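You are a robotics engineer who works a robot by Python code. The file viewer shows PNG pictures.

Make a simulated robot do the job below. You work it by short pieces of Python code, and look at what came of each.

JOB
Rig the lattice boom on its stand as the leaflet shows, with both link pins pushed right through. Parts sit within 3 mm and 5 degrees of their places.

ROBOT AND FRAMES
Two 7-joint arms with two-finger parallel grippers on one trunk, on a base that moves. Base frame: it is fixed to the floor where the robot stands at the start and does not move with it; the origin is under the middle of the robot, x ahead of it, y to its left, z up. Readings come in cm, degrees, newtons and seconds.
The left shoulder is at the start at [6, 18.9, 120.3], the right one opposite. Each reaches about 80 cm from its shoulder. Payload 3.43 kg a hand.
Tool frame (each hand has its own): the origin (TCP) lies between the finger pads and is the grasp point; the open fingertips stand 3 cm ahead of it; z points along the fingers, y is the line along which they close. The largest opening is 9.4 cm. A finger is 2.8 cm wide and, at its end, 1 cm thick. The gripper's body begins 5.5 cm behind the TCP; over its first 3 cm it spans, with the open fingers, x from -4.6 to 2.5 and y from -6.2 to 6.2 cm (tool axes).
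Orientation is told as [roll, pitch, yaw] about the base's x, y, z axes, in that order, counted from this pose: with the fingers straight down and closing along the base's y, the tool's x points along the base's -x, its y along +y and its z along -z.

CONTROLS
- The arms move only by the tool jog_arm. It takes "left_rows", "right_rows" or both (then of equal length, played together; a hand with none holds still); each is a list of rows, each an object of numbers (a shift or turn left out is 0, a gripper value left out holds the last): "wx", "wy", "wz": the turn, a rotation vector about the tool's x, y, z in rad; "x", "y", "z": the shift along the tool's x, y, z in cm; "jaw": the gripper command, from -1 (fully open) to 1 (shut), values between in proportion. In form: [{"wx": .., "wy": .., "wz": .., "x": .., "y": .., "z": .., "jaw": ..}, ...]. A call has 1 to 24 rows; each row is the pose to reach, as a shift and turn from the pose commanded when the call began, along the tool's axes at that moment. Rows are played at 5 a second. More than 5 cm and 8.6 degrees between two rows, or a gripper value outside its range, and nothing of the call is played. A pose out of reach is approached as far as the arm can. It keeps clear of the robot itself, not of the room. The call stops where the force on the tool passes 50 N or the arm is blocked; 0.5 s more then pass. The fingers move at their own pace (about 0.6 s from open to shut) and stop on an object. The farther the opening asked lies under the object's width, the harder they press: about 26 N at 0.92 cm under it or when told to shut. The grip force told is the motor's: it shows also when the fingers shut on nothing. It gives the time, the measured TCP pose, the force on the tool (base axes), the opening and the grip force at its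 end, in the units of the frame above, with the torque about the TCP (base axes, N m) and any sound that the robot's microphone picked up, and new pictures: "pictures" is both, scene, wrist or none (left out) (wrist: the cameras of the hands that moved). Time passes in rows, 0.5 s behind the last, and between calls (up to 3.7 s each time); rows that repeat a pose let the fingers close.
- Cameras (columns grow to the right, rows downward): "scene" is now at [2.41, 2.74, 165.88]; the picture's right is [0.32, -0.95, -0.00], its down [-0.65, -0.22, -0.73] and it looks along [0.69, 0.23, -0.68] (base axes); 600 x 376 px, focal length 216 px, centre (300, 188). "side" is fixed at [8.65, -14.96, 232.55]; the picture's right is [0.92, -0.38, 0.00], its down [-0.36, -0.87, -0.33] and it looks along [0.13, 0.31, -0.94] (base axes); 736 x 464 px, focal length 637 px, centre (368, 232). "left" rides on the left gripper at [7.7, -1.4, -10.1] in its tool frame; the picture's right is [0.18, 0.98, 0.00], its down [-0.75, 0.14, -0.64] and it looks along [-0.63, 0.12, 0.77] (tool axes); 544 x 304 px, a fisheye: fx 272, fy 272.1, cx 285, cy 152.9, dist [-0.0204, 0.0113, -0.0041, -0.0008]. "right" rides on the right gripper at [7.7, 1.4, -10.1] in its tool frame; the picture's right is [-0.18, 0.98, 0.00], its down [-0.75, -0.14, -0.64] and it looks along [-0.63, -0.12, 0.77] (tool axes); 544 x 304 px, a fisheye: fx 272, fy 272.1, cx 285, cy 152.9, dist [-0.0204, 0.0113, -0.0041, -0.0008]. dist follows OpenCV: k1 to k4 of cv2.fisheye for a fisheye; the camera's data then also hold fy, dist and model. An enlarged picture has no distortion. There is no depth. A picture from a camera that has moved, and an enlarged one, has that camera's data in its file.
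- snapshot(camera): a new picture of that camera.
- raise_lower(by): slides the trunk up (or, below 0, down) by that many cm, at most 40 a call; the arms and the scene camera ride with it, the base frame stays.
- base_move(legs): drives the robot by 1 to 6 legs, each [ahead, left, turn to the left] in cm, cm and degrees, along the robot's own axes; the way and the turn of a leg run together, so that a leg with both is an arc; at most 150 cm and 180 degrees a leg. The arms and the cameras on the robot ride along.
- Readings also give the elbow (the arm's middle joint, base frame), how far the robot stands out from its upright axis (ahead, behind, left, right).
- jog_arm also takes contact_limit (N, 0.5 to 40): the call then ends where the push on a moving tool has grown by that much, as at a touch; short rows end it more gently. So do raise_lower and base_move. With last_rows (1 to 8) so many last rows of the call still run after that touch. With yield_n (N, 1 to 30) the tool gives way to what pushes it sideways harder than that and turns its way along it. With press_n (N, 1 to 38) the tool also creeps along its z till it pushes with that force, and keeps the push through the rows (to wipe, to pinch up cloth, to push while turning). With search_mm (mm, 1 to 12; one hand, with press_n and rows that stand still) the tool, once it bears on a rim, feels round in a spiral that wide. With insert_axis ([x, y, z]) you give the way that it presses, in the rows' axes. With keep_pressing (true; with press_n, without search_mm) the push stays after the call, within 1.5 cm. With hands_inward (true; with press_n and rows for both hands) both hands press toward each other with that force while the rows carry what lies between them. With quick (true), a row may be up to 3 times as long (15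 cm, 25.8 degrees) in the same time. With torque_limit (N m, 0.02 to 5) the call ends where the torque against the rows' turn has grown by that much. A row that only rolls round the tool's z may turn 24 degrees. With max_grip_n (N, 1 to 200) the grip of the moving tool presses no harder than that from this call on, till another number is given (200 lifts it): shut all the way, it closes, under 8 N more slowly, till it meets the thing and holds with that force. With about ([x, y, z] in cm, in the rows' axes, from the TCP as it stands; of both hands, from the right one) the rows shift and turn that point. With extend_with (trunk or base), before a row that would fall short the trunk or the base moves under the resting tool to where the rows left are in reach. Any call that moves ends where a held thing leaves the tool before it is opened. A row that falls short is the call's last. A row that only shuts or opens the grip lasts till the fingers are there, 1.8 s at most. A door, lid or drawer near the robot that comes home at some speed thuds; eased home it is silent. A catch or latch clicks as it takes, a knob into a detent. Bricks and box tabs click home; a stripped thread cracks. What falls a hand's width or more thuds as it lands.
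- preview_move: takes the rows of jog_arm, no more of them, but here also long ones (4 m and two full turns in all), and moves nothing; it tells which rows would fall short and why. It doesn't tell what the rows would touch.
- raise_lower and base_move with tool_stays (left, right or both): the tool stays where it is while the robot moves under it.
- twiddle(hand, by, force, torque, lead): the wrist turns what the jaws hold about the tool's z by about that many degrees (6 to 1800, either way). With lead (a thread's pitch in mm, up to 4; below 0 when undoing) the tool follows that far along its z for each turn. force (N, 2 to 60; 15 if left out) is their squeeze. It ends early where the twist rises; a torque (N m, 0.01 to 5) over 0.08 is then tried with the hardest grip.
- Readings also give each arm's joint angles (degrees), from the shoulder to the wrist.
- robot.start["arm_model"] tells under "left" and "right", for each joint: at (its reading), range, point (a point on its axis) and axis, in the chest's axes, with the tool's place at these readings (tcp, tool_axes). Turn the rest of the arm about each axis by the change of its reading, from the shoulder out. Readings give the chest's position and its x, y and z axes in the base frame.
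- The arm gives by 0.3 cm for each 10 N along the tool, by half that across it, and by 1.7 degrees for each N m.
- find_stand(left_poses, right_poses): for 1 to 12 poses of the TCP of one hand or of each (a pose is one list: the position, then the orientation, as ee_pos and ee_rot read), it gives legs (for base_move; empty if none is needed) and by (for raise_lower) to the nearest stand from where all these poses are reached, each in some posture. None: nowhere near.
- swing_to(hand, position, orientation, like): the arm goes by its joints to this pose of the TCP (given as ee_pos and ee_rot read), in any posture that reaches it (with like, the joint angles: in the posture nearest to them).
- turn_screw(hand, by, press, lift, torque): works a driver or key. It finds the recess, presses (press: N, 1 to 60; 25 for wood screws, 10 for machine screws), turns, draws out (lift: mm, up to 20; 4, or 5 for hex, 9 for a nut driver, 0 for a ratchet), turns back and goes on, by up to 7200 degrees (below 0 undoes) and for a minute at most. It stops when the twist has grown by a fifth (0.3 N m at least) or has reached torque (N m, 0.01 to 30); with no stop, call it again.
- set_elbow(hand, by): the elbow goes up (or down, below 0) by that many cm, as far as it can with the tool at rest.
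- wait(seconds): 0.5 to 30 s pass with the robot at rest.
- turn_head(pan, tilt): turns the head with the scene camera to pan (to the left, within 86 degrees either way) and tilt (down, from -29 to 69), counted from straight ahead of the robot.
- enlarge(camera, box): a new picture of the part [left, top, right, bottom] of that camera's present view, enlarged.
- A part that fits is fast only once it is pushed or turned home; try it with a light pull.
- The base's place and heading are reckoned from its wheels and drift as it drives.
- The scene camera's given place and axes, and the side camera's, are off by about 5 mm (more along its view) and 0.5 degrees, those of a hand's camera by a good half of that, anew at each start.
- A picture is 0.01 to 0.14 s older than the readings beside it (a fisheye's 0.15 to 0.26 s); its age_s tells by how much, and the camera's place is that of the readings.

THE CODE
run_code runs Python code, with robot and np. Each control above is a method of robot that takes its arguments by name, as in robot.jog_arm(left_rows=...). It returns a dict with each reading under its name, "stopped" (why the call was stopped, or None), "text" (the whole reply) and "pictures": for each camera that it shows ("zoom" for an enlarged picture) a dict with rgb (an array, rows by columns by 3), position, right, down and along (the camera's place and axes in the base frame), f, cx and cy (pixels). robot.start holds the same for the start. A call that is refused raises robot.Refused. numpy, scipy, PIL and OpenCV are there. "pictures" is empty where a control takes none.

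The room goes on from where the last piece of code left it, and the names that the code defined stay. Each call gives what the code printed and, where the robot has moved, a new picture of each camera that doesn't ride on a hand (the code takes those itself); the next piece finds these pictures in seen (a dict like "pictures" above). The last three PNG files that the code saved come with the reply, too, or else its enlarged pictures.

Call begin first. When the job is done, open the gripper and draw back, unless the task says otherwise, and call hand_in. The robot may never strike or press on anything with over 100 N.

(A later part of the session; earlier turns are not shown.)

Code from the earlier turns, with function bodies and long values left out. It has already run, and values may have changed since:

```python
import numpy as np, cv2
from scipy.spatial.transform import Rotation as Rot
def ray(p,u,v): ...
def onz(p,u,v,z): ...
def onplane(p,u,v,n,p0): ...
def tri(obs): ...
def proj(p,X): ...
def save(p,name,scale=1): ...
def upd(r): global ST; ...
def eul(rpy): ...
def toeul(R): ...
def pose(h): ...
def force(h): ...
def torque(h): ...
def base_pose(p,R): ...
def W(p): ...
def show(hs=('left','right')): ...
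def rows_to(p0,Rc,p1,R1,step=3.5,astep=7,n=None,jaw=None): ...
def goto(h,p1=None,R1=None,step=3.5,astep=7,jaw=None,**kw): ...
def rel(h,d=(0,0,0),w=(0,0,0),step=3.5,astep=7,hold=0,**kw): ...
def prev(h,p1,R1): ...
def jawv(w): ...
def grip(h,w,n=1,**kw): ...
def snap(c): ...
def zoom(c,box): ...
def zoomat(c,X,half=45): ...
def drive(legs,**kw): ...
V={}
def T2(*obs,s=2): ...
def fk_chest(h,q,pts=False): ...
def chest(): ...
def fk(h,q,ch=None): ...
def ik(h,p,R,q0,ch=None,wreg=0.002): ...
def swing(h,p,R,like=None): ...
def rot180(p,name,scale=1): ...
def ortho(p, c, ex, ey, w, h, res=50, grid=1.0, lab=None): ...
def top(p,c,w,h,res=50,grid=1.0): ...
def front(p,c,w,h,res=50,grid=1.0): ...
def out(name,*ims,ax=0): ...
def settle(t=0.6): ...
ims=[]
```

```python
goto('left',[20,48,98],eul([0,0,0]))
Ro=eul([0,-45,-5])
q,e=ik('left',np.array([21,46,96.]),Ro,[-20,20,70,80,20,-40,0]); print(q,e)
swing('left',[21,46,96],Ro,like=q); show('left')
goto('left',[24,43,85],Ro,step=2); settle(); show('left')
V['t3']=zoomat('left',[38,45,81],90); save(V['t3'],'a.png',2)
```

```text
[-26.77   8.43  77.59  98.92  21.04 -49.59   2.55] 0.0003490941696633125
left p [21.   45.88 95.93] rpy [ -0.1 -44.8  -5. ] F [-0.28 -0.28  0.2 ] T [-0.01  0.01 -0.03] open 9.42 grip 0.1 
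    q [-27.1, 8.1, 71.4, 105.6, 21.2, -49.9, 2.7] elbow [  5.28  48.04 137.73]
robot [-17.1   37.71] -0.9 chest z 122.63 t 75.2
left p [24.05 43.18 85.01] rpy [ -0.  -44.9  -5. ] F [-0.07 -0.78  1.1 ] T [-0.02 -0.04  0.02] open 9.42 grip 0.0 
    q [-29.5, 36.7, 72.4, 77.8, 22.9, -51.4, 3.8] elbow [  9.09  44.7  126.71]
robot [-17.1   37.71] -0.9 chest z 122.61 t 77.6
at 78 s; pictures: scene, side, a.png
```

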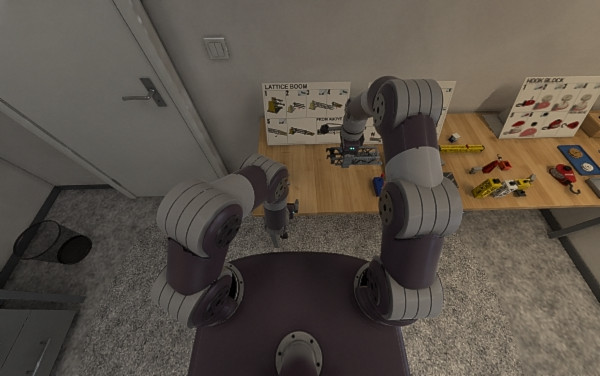

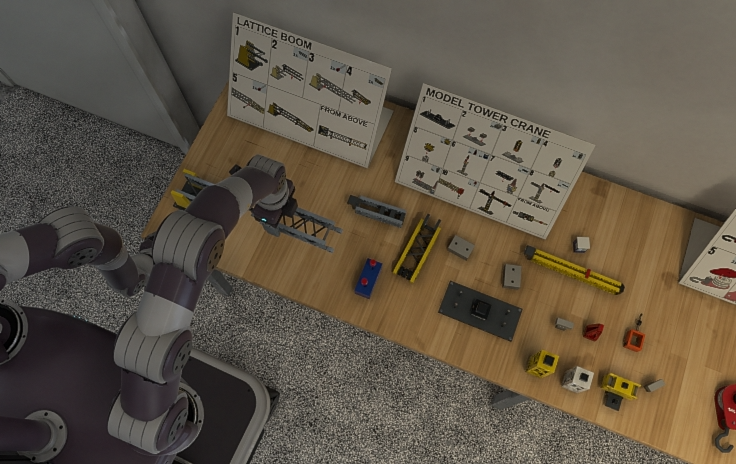

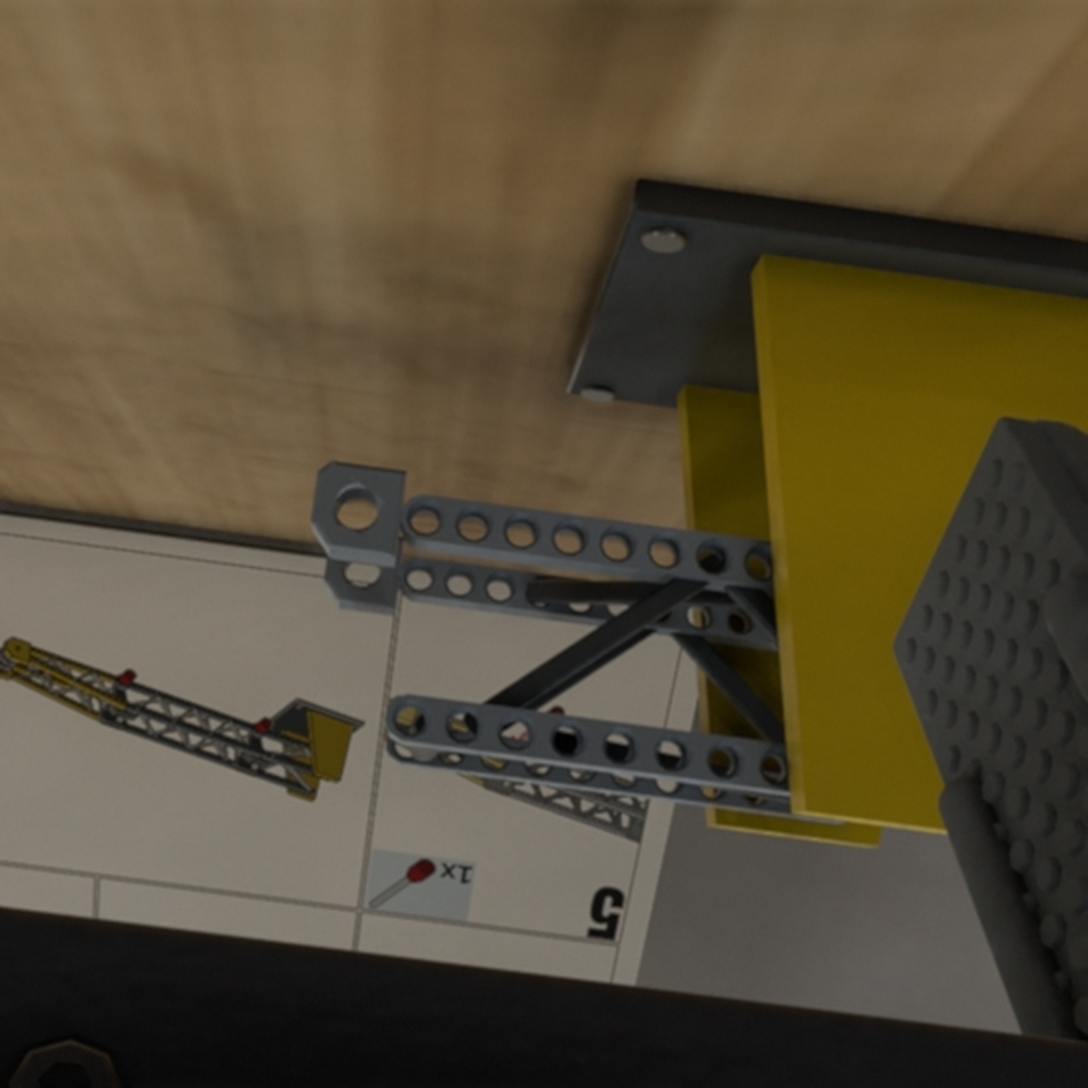

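```python
eF=T2(('t1',325,340),('t2',314,411),('t3',357,507)); print('eyeF',eF)
eR=T2(('t1',320,643),('t2',322,634),('t3',362,569)); print('eyeR',eR)
print('boltFR',T2(('t1',611,274),('t2',616,240),('t3',664,240)))
print('boltFL',T2(('t1',1015,356),('t2',1048,312)))
print('tophole',T2(('t2',358,561),('t3',409,718)))
print('yellowtop',T2(('t1',821,434),('t2',782,614),('t3',806,812)))
print('bar rear',T2(('t1',383,731),('t2',380,786)))
out('a.png',top('t1',[38.5,46,84.7],14,9,res=80),front('t3',[35.9,46,82.7],14,6,res=80))
```

```text
eyeF (array([35.36, 41.83, 81.14]), [0.099, 0.111, 0.138])
eyeR (array([40.23, 41.9 , 81.17]), [0.106, 0.091, 0.137])
boltFR (array([34.28, 46.08, 76.53]), [0.075, 0.126, 0.1])
boltFL (array([34.05, 53.65, 76.95]), [0.024, 0.024])
tophole (array([35.59, 43.13, 84.31]), [0.09, 0.09])
yellowtop (array([34.45, 49.32, 85.09]), [0.081, 0.141, 0.097])
bar rear (array([39.93, 43.51, 84.87]), [0.009, 0.009])
at 78 s; pictures: a.png
```

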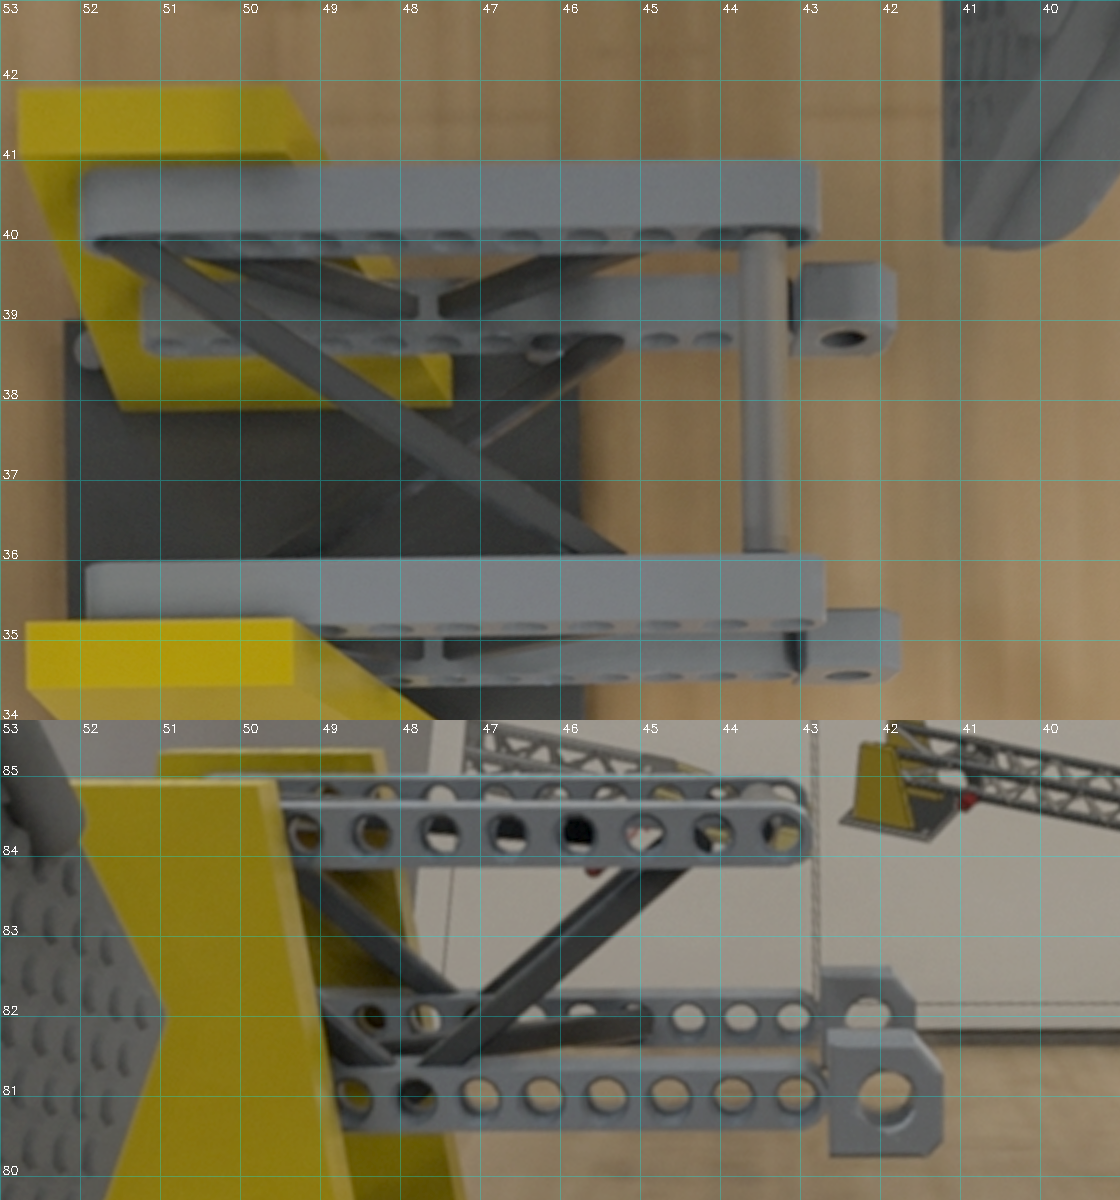

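```python
Rs=eul([0,0,-89.4])
goto('right',[38.2,31,94],Rs,step=2)
goto('right',[38.2,33,84.2],Rs,step=1.5); settle(); show()
V['u1']=zoomat('left',[36,40,83],70); save(V['u1'],'a.png',2)
V['u2']=zoom('right',[150,0,400,140]); save(V['u2'],'b.png',2)
out('c.png',front('u1',[36.2,40,83],12,7,res=80))
```

```text
left p [24.06 43.22 85.  ] rpy [ -0.2 -45.   -5. ] F [ 0.07  0.49 -1.3 ] T [ 0.03 -0.03 -0.01] open 9.42 grip 0.1 
    q [-29.5, 36.7, 72.4, 77.8, 22.9, -51.5, 3.8] elbow [  9.06  44.87 127.02]
right p [38.14 33.11 84.05] rpy [ -0.3   0.1 -89.4] F [-0.28 -0.99 -0.6 ] T [0.   0.01 0.  ] open 5.95 grip 24.5 
    q [-17.1, 76.9, 12.6, 49.9, 0.4, 40.9, 105.3] elbow [ 18.75  27.18 122.96]
robot [-17.1   37.71] -0.9 chest z 122.57 t 82.3
at 82 s; pictures: scene, side, a.png, b.png, c.png
```

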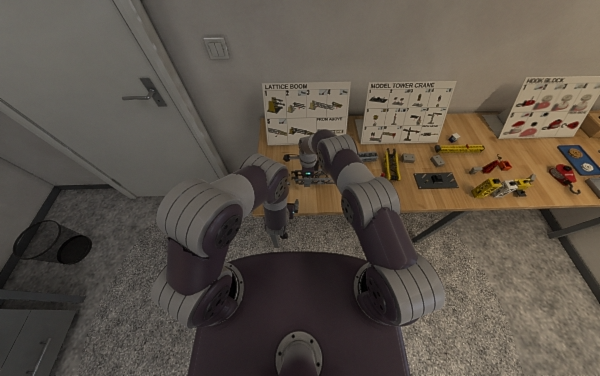

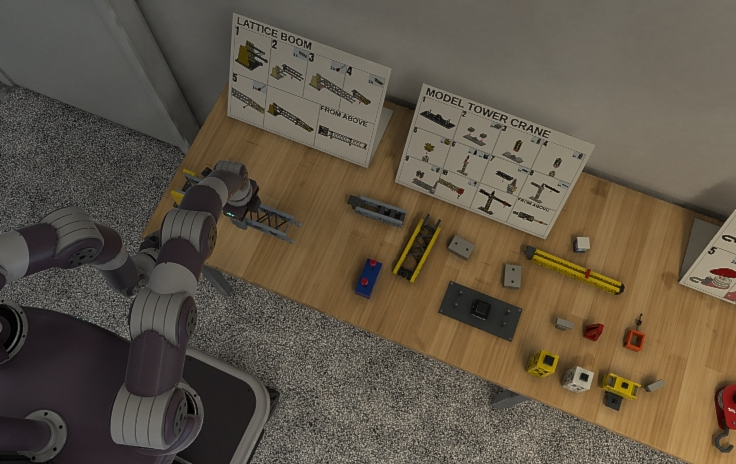

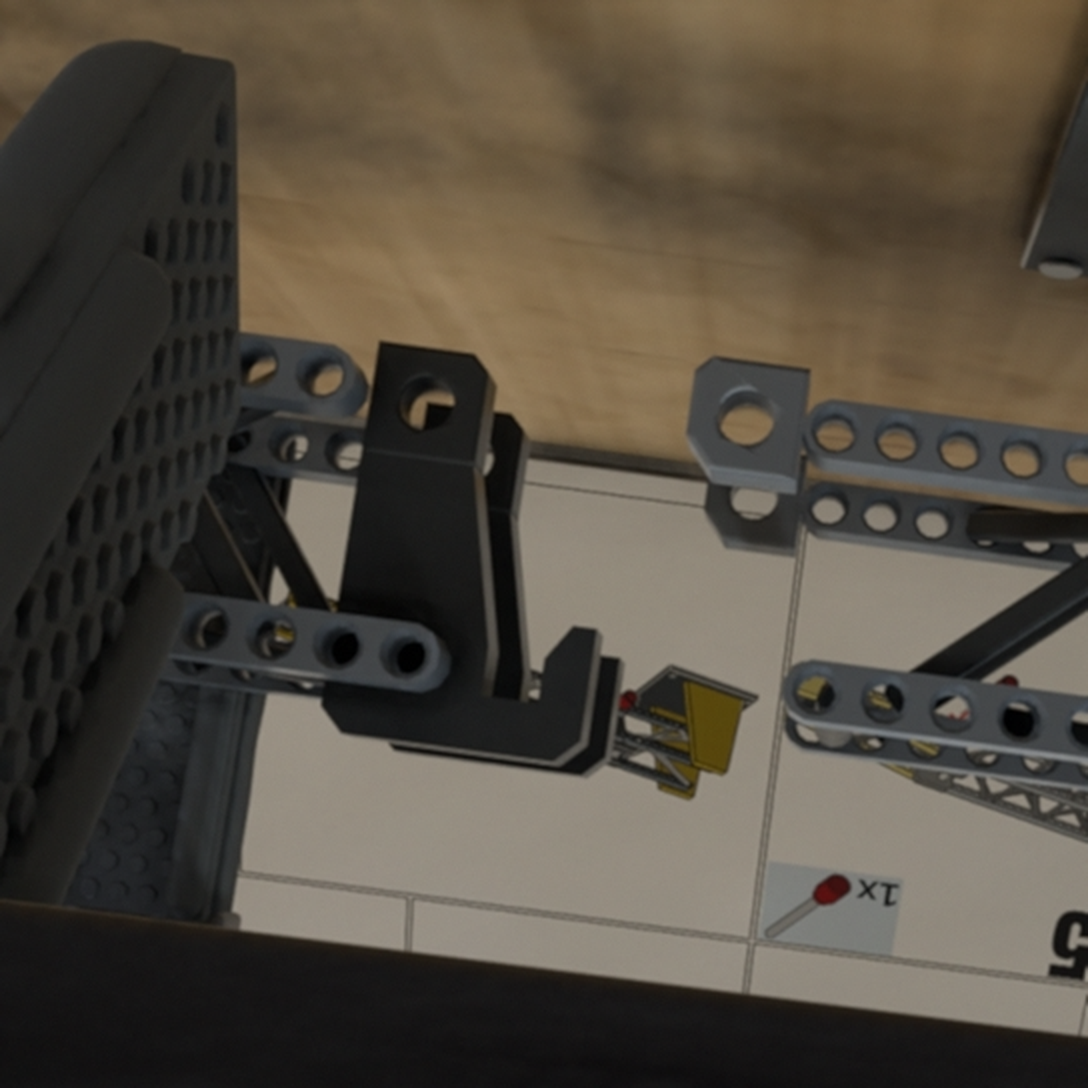

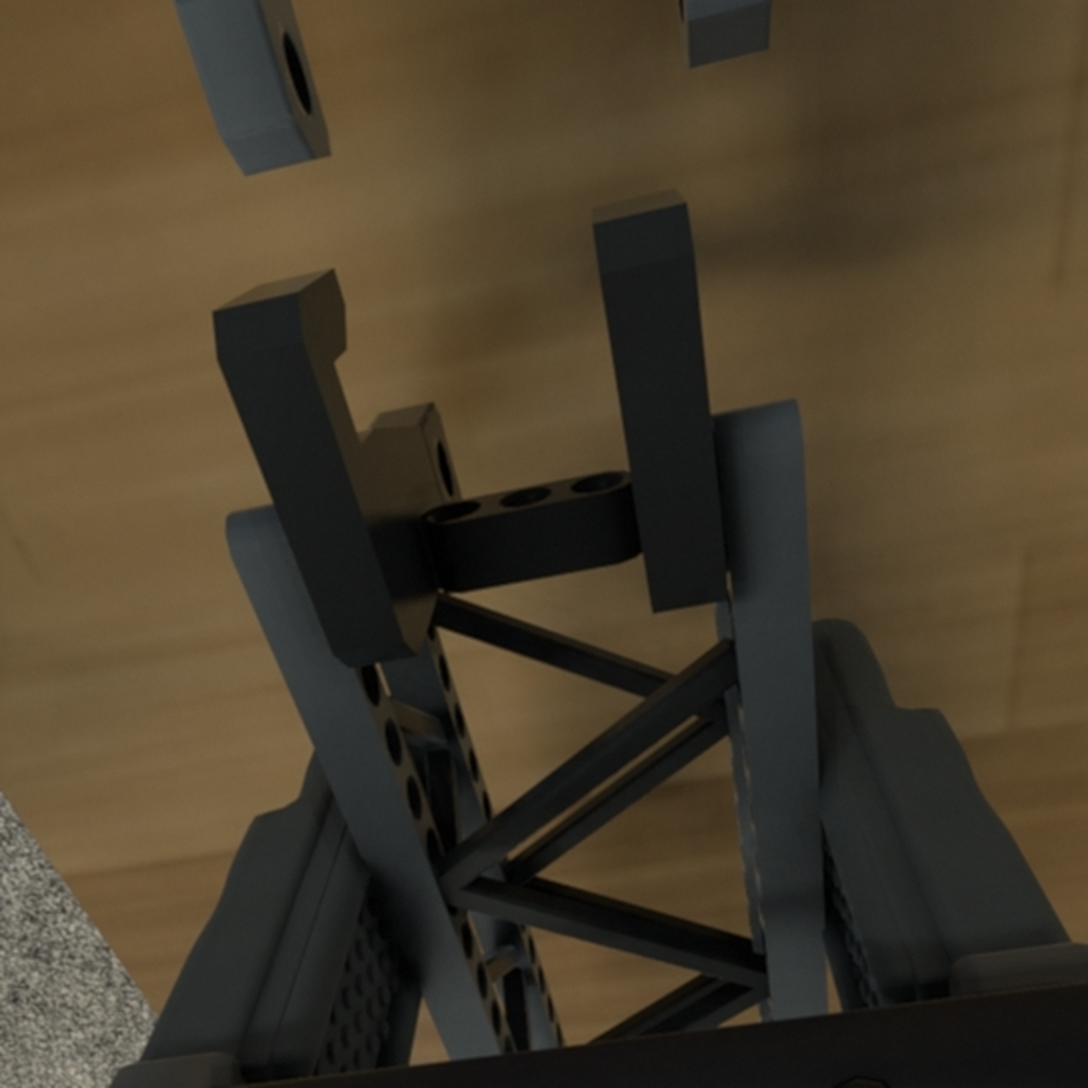

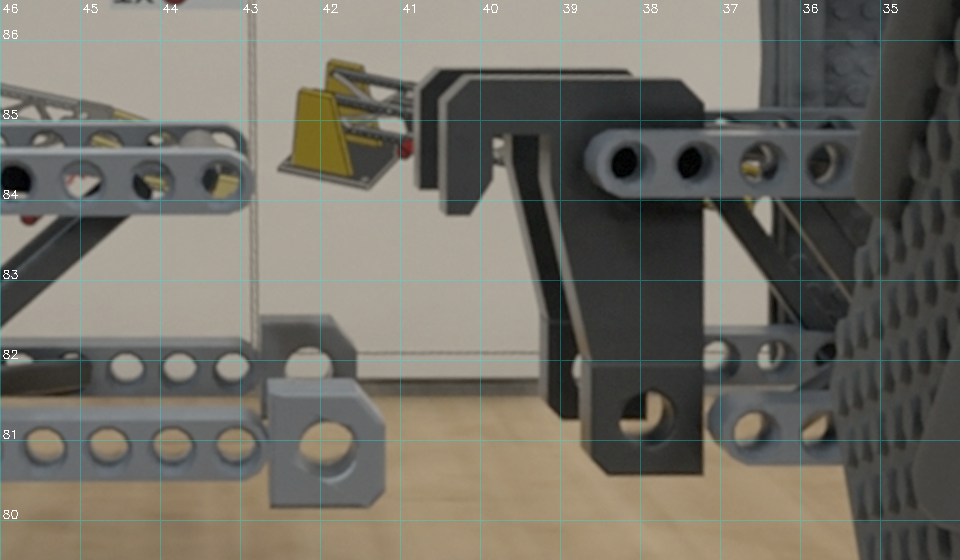

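```python
print(V['u1']['position'],V['u2']['position'])
for n,(u,v),z in (('eyeF nose bottom out',(246,175),80.5),('eyeF nose bottom in',(330,155),80.5),('eyeR nose bottom in',(690,68),80.5),('eyeR nose bottom out',(769,49),80.5),
   ('hookF out',(217,358),85.5),('hookR out',(692,254),85.5),('hookF out b',(333,660),85.5),('hookR out b',(724,575),85.5)):
    print(n,onz(V['u2'],u/2,v/2,z))
goto('right',[38.15,33,90],Rs,step=2); goto('right',[38.15,37.0,89.5],Rs,step=1.5); settle(); show('right')
V['u3']=zoom('right',[150,0,400,140]); save(V['u3'],'a.png',2)
out('b.png',top('u3',[38,41.5,84.7],9,8,res=80),top('u3',[38,41.5,90.95],9,8,res=80),ax=1)
```

```text
[11.51 42.91 86.7 ] [39.68 40.84 94.23]
eyeF nose bottom out [35.57 40.97 80.5 ]
eyeF nose bottom in [36.58 40.98 80.5 ]
eyeR nose bottom in [40.68 41.   80.5 ]
eyeR nose bottom out [41.53 41.01 80.5 ]
hookF out [36.36 39.86 85.5 ]
hookR out [40.22 39.88 85.5 ]
hookF out b [36.37 37.19 85.5 ]
hookR out b [40.23 37.38 85.5 ]
right p [38.46 37.05 89.28] rpy [  0.2   0.2 -89.5] F [-0.42  0.28  0.  ] T [0.02 0.01 0.02] open 5.95 grip 24.6 
    q [-21.2, 70.7, 11.7, 52.2, 0.2, 45.2, 109.5] elbow [ 17.75  29.61 126.25]
robot [-17.1   37.71] -0.9 chest z 122.57 t 85.1
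at 85 s; pictures: scene, side, a.png, b.png
```

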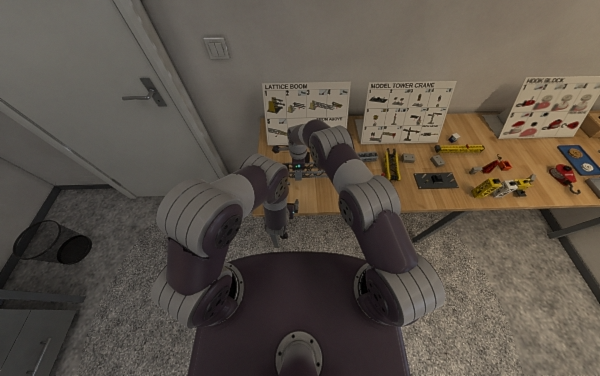

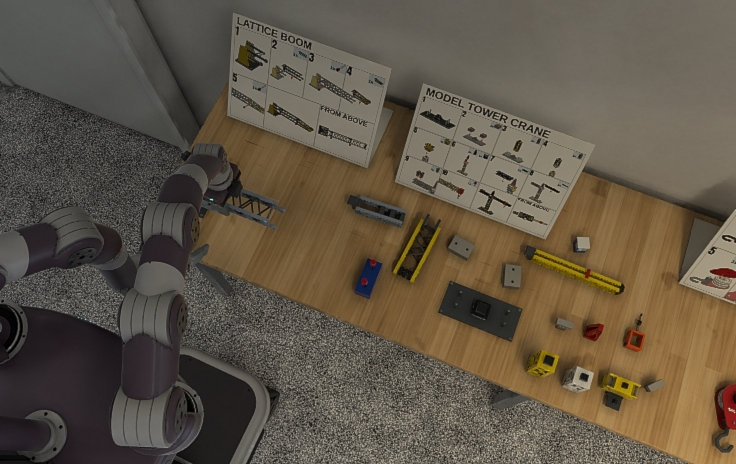

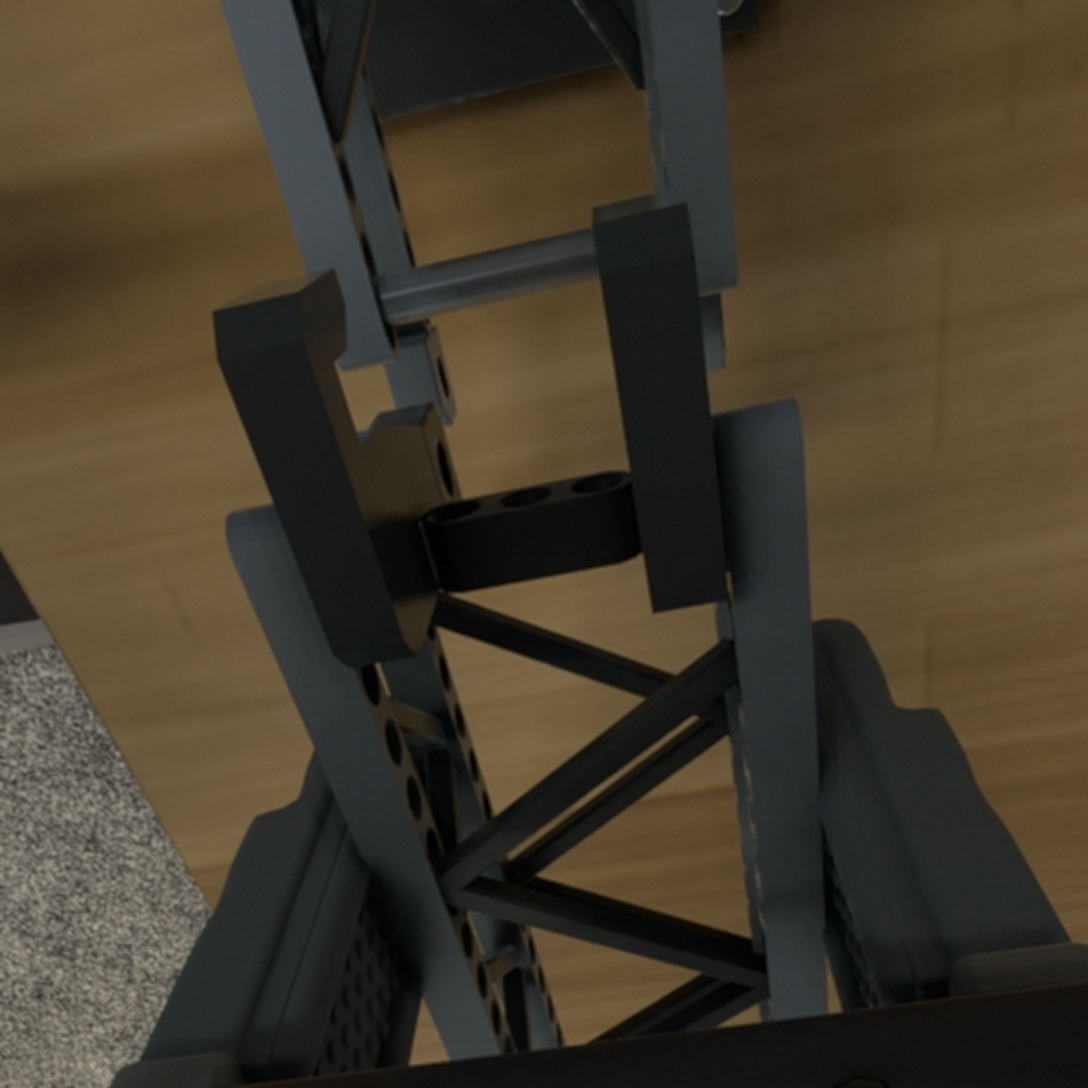

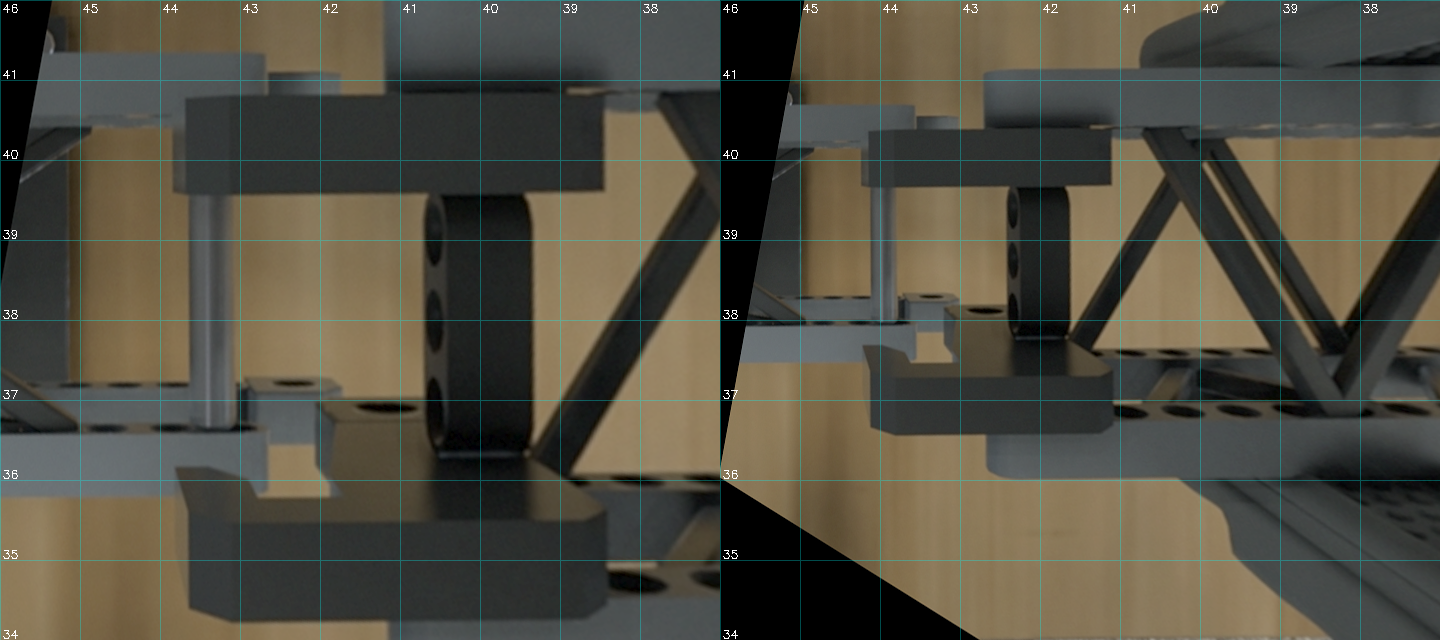

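```python
def rel(h,d=(0,0,0),w=(0,0,0),step=3.5,astep=7,hold=0,piv=None,n=None,**kw):
    # d, w in W axes; piv: pivot in tool axes
    p0,Rc=pose(h)
    rows=rows_to(p0,Rc,p0+np.array(d,float),Rot.from_rotvec(np.radians(w)).as_matrix()@Rc,step,astep,n=n)
    rows+= [rows[-1]]*hold
    if piv is not None: kw['about']=[float(v) for v in piv]
    return upd(robot.jog_arm(**{h+'_rows':rows},**kw))
SLOT=[6.39,0,-0.45]
rel('right',[0.1,0,-1],[-3,0,0],piv=SLOT,n=3)
rel('right',[0,0,-2.6],step=0.4,contact_limit=3); settle(); show('right')
def look(name,Yc=42.5,zc=83.5,Xp=36.2):
    V[name+'l']=zoomat('left',[36,Yc,zc],55); V[name+'r']=zoom('right',[160,0,380,120])
    a=front(name+'l',[Xp,Yc,zc],8,8,res=90); b=cv2.resize(np.array(V[name+'r']['rgb'],np.uint8),(720,720),interpolation=cv2.INTER_CUBIC)
    out('a.png',a,(255*(b/255.)**0.7).astype(np.uint8),ax=1)
look('h1')
```

```text
STOPPED: stopped in row 7 (right hand): the force on the tool changed by as much as was asked; the commanded pose now lies on the row's line, as far along as the tool got
right p [38.57 37.09 86.49] rpy [  0.2  -3.3 -89.2] F [-0.21 -0.21 -1.  ] T [ 0.03 -0.   -0.04] open 5.95 grip 25.3 
    q [-22.6, 77.6, 9.8, 46.6, -4.3, 46.9, 113.7] elbow [ 17.9   30.19 123.27]
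robot [-17.1   37.71] -0.9 chest z 122.57 t 88.8
at 89 s; pictures: scene, side, a.png
```

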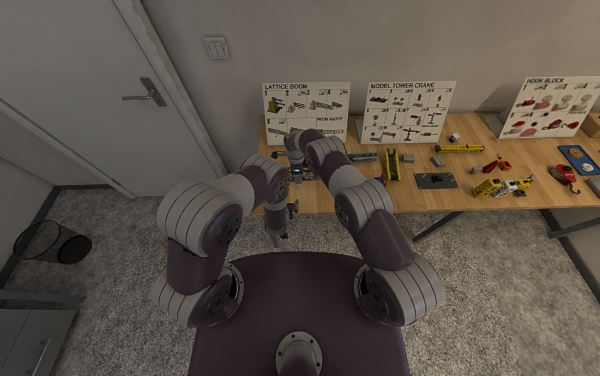

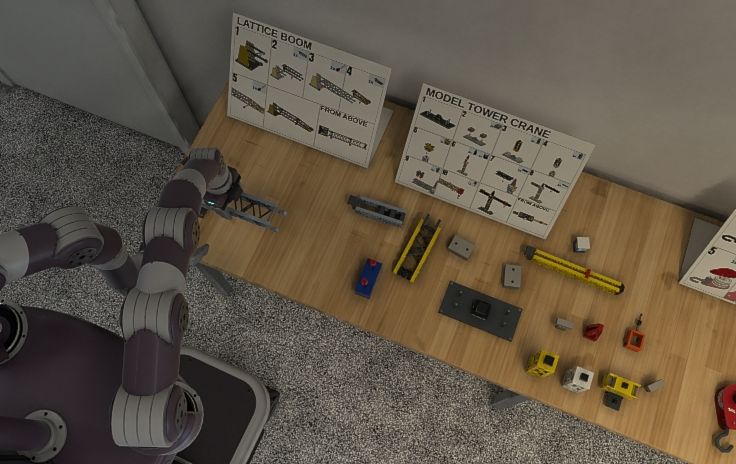

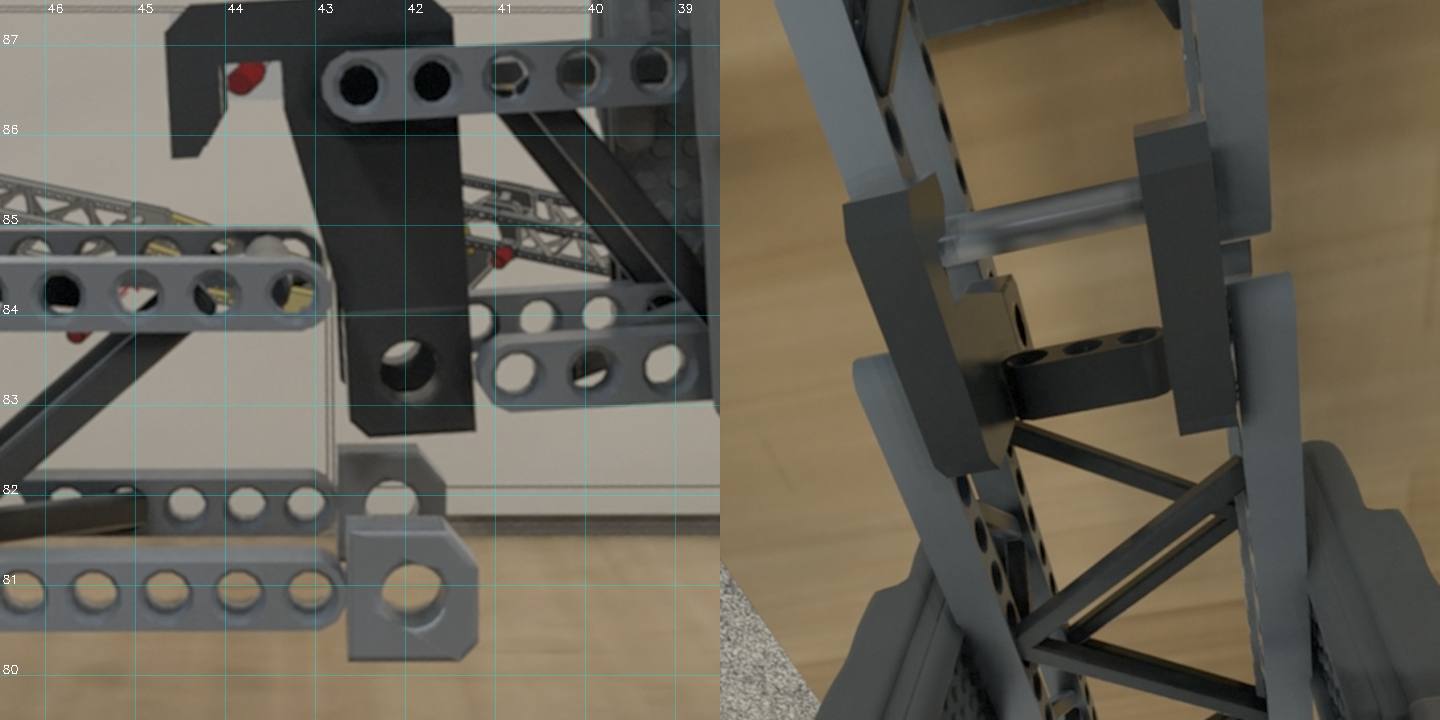

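```python
def zx(p,u,v,z,s=1): return onz(V[p] if isinstance(p,str) else p,u/s,v/s,z)
print(V['h1r']['position'],np.array(V['h1r']['rgb']).shape)
zt=84.68; zs=86.95
out('a.png',top('h1r',[38.5,42.5,zt],5,7,res=120,grid=0.5),top('h1r',[38.5,42.5,zs],5,7,res=120,grid=0.5),ax=1)
```

```text
[39.87 45.47 96.11] (544, 544, 3)
at 89 s; pictures: a.png
```

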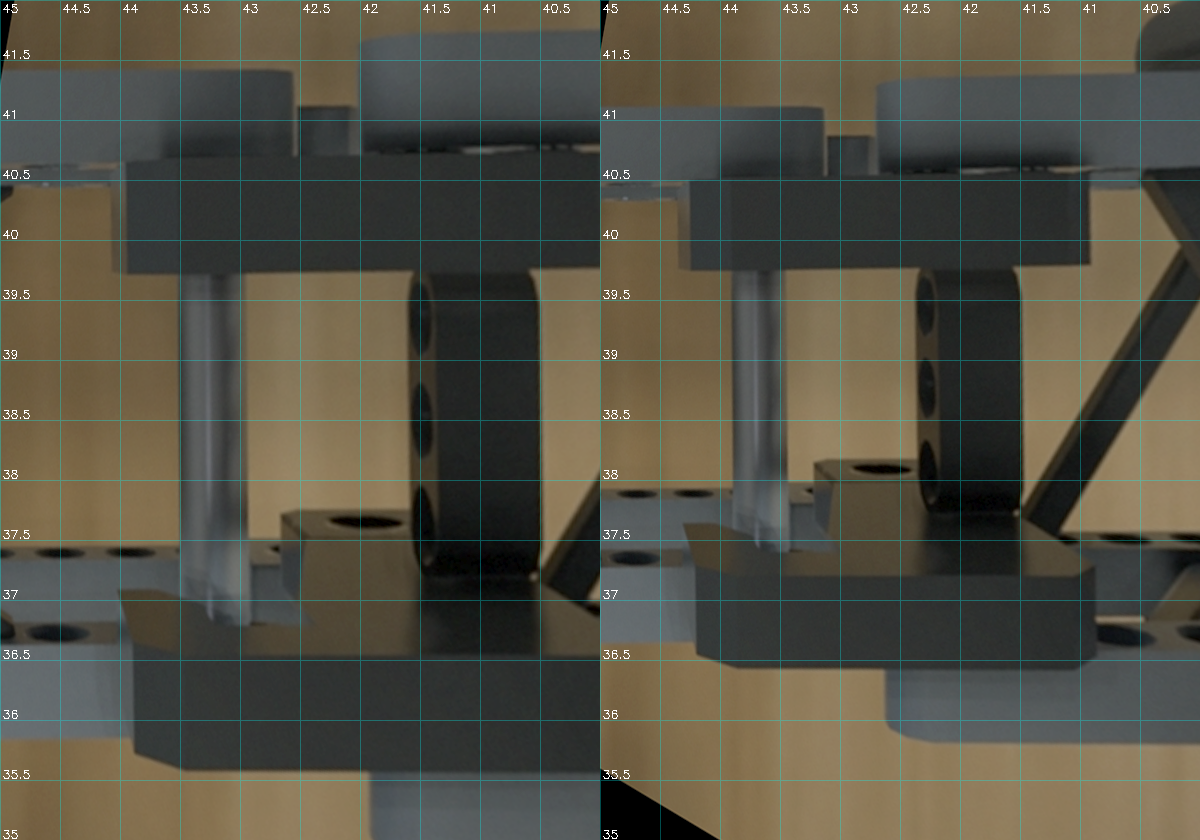

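```python
rel('right',[0.04,-0.17,0],n=1)
rel('right',[0,0,-1.4],step=0.2,contact_limit=5,hold=2); settle(); show('right')
look('h2')
```

```text
right p [38.51 37.01 84.89] rpy [  0.2  -3.2 -89.4] F [ 1.77 -0.49 -0.1 ] T [ 0.03  0.01 -0.13] open 5.95 grip 24.3 
    q [-22.4, 80.0, 9.5, 44.9, -4.3, 46.5, 113.7] elbow [ 17.83  30.48 122.23]
robot [-17.1  37.7] -0.9 chest z 122.57 t 92.3
at 92 s; pictures: scene, side, a.png
```

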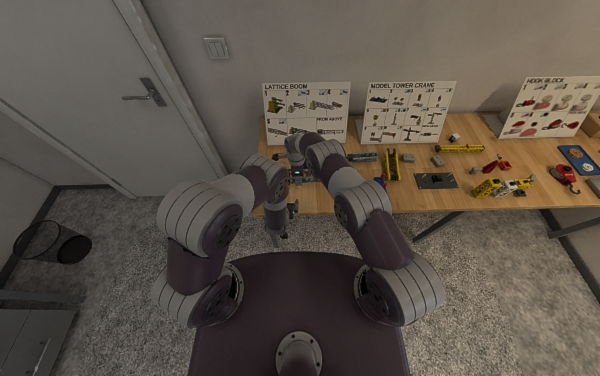

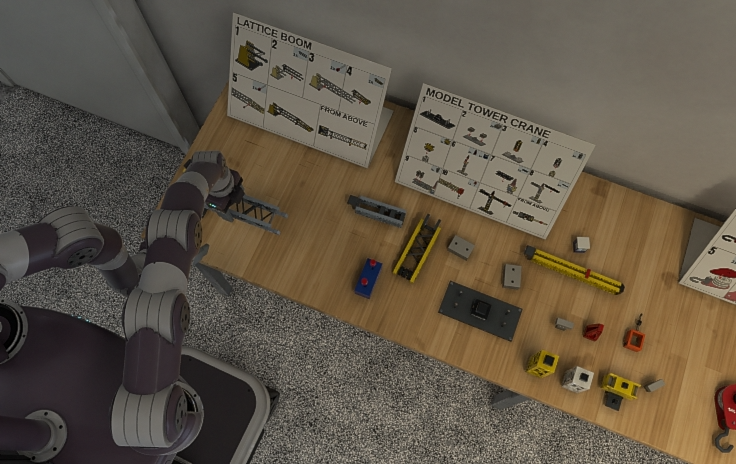

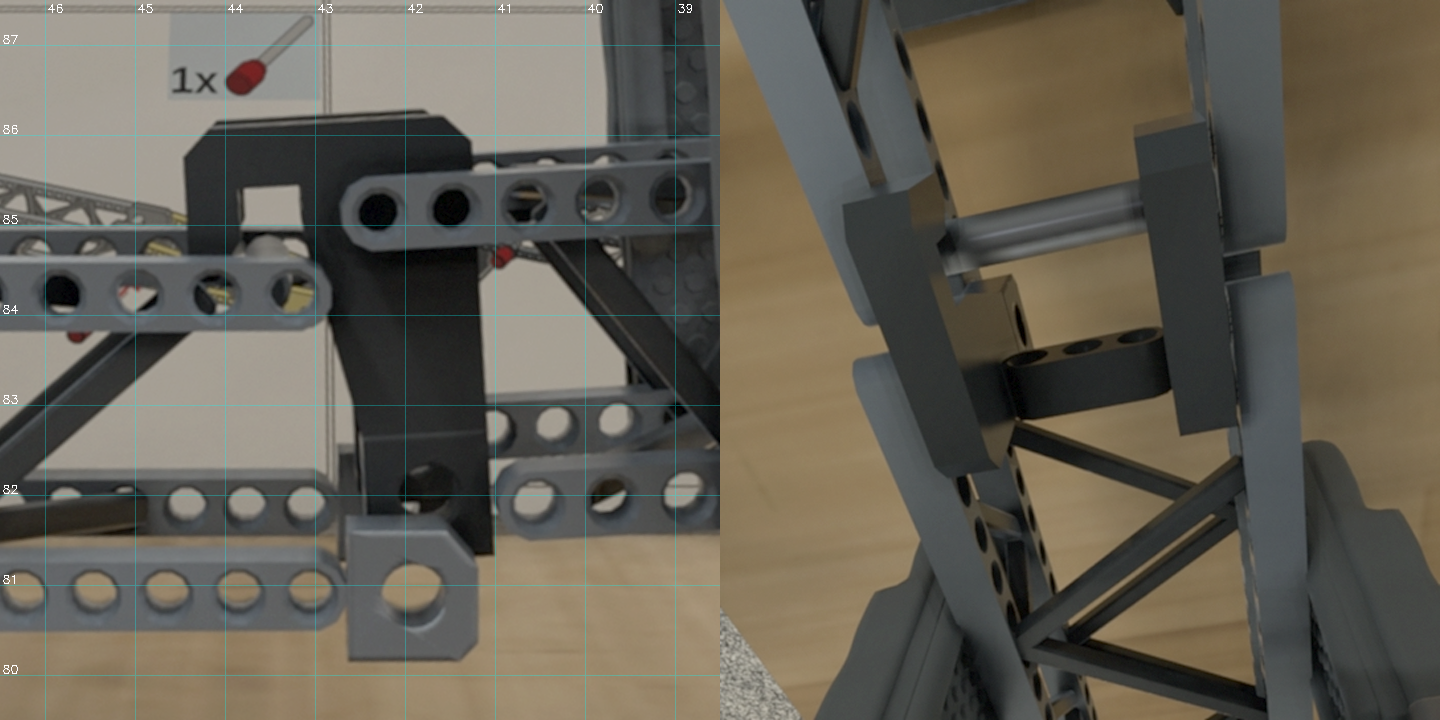

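```python
rel('right',[0.04,0,0],n=1)
rel('right',[0,0,-0.85],step=0.1,contact_limit=4,hold=2); settle(1); show('right')
look('h3')
```

```text
right p [38.57 37.   84.18] rpy [  0.2  -3.3 -89.3] F [1.63 2.33 0.5 ] T [ 0.04  0.02 -0.11] open 5.95 grip 24.3 
    q [-22.3, 82.0, 8.9, 43.3, -4.2, 46.7, 113.5] elbow [ 17.86  30.04 120.97]
robot [-17.1   37.71] -0.9 chest z 122.58 t 95.9
at 96 s; pictures: scene, side, a.png
```

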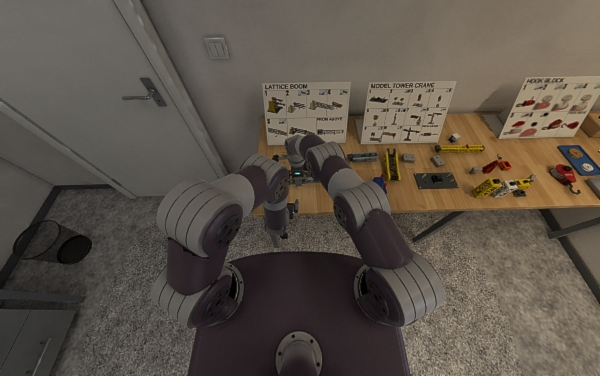

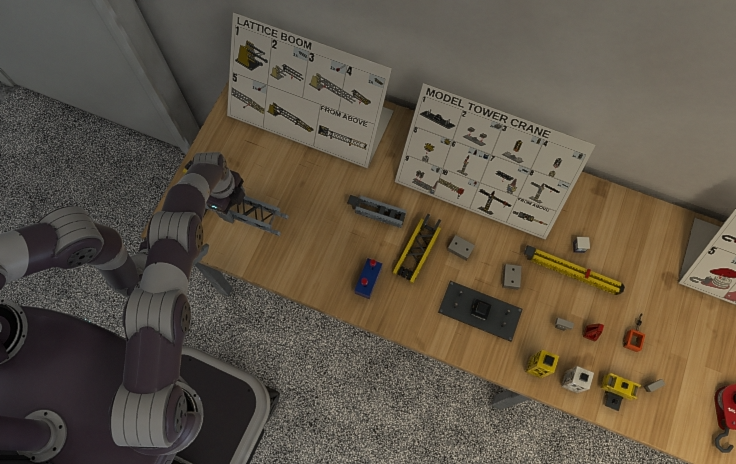

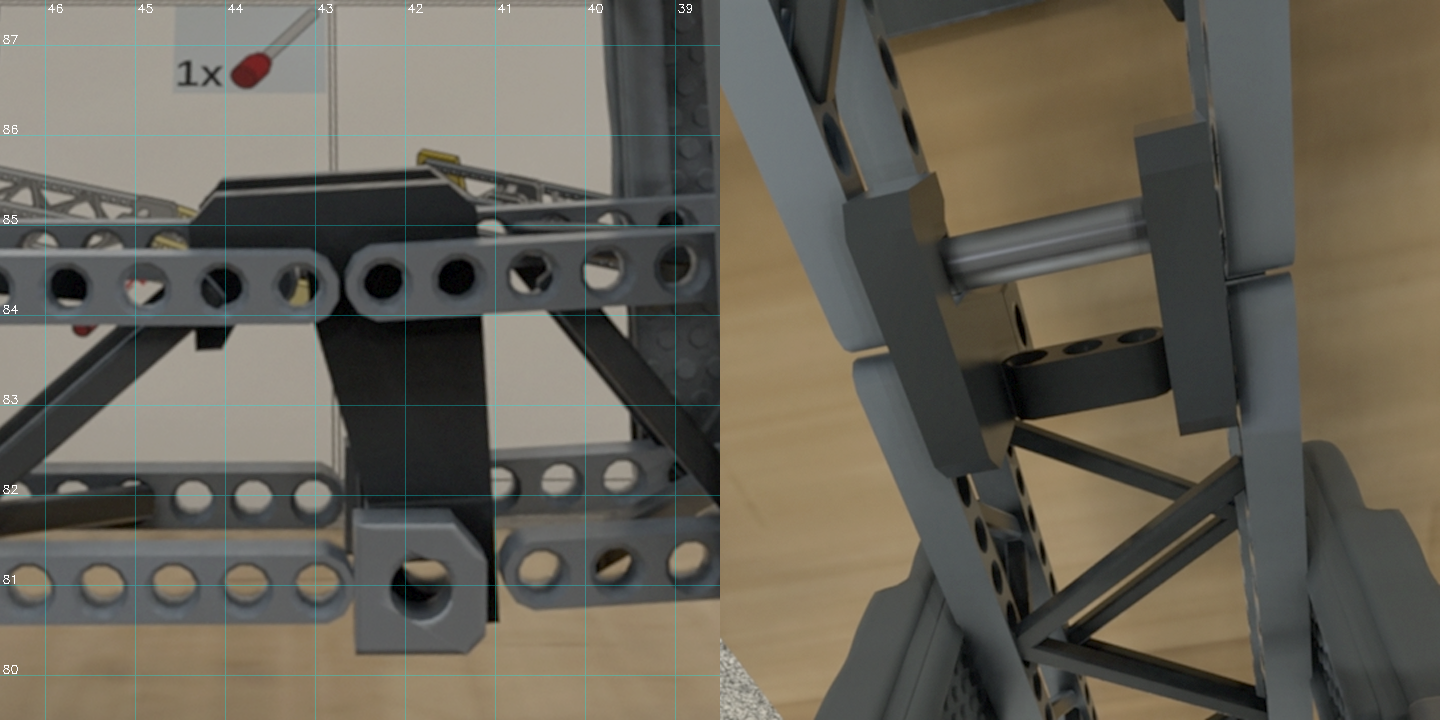

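```python
rel('right',[0.03,0.04,0],n=1)
for i in range(3):
    rel('right',[0,0,0],[1,0,0],piv=SLOT,n=2,hold=3); show('right')
settle(1); look('h4')
```

```text
right p [38.59 37.04 83.92] rpy [  0.4  -1.8 -89.4] F [-0.   -1.13  2.1 ] T [0.18 0.04 0.  ] open 5.95 grip 24.7 
    q [-22.0, 81.6, 9.4, 43.8, -2.6, 45.4, 112.1] elbow [ 17.92  30.24 121.4 ]
robot [-17.1  37.7] -0.9 chest z 122.58 t 97.3
right p [38.57 37.09 84.  ] rpy [  0.2  -1.  -89.3] F [-0.28 -0.14  0.7 ] T [ 0.11 -0.    0.01] open 5.95 grip 25.3 
    q [-21.6, 81.5, 9.5, 43.9, -1.5, 45.1, 111.0] elbow [ 17.97  29.9  121.04]
robot [-17.1   37.71] -0.9 chest z 122.57 t 98.4
right p [38.6  37.09 83.72] rpy [  0.    0.1 -89.4] F [0.21 2.47 1.4 ] T [ 0.13  0.02 -0.05] open 5.95 grip 24.7 
    q [-21.2, 81.4, 9.7, 44.1, 0.0, 44.5, 109.5] elbow [ 18.04  29.42 121.11]
robot [-17.1   37.71] -0.9 chest z 122.61 t 99.5
at 101 s; pictures: scene, side, a.png
```

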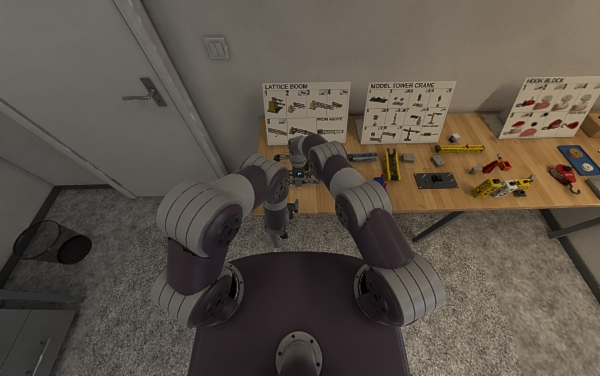

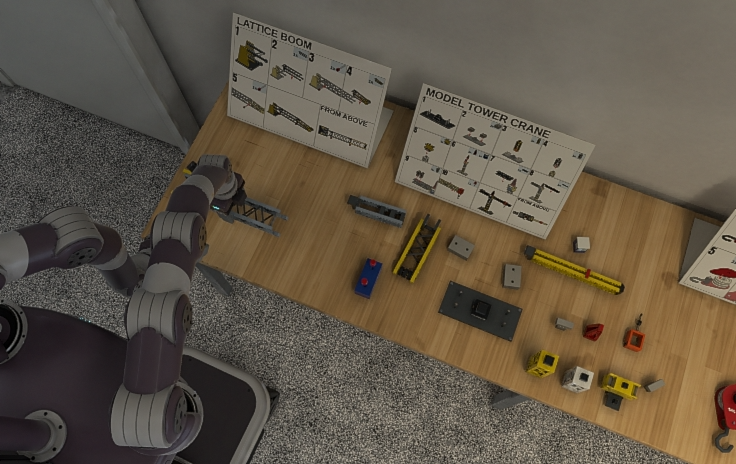

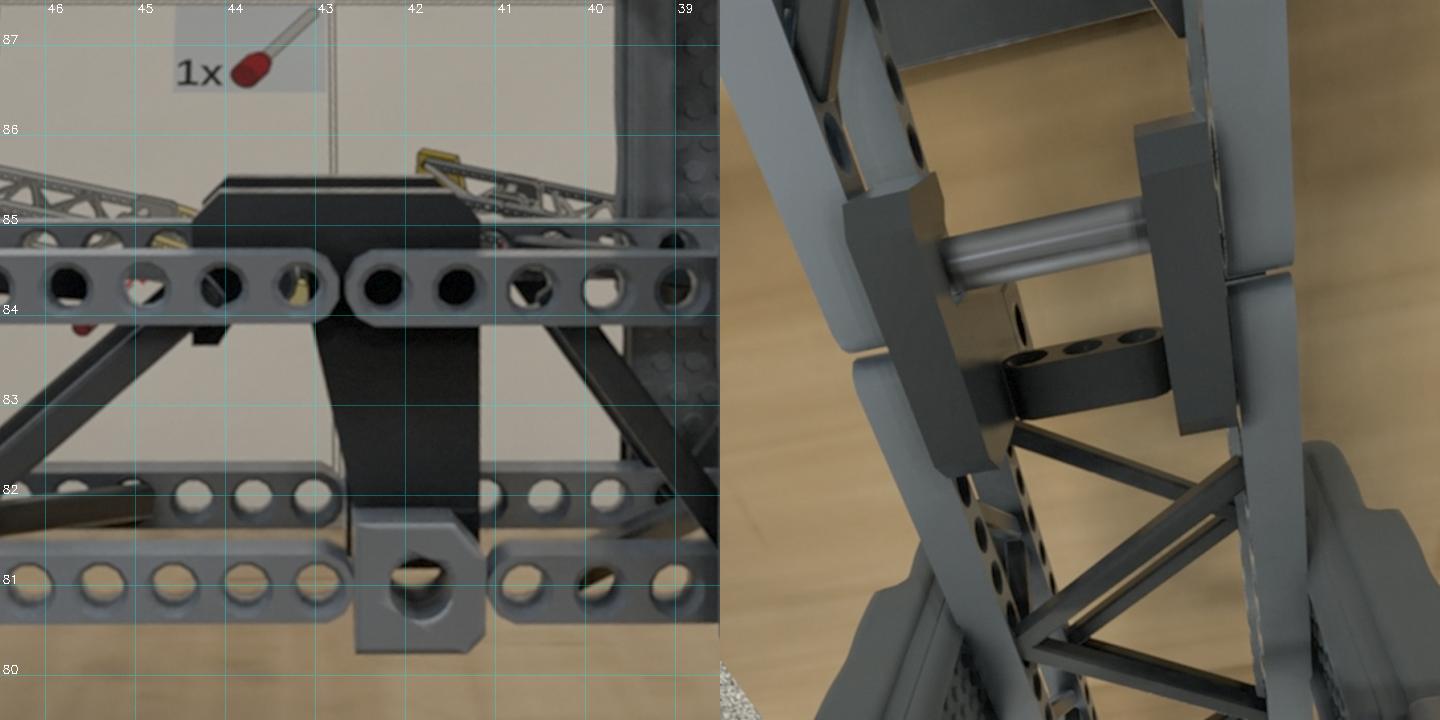

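```python
upd(robot.jog_arm(right_rows=[{'jaw':jawv(w)} for w in (5.2,5.6,5.9,6.2,6.5,6.8)])); settle(1); show('right')
look('h5')
```

```text
right p [38.52 37.09 83.78] rpy [  0.    0.1 -89.4] F [ 0.71 -0.28  0.  ] T [-0.01  0.01 -0.01] open 6.81 grip 0.1 
    q [-21.1, 81.8, 9.5, 43.7, 0.0, 44.8, 109.6] elbow [ 17.93  29.49 121.08]
robot [-17.1   37.71] -0.9 chest z 122.61 t 103.3
at 103 s; pictures: scene, side, a.png
```

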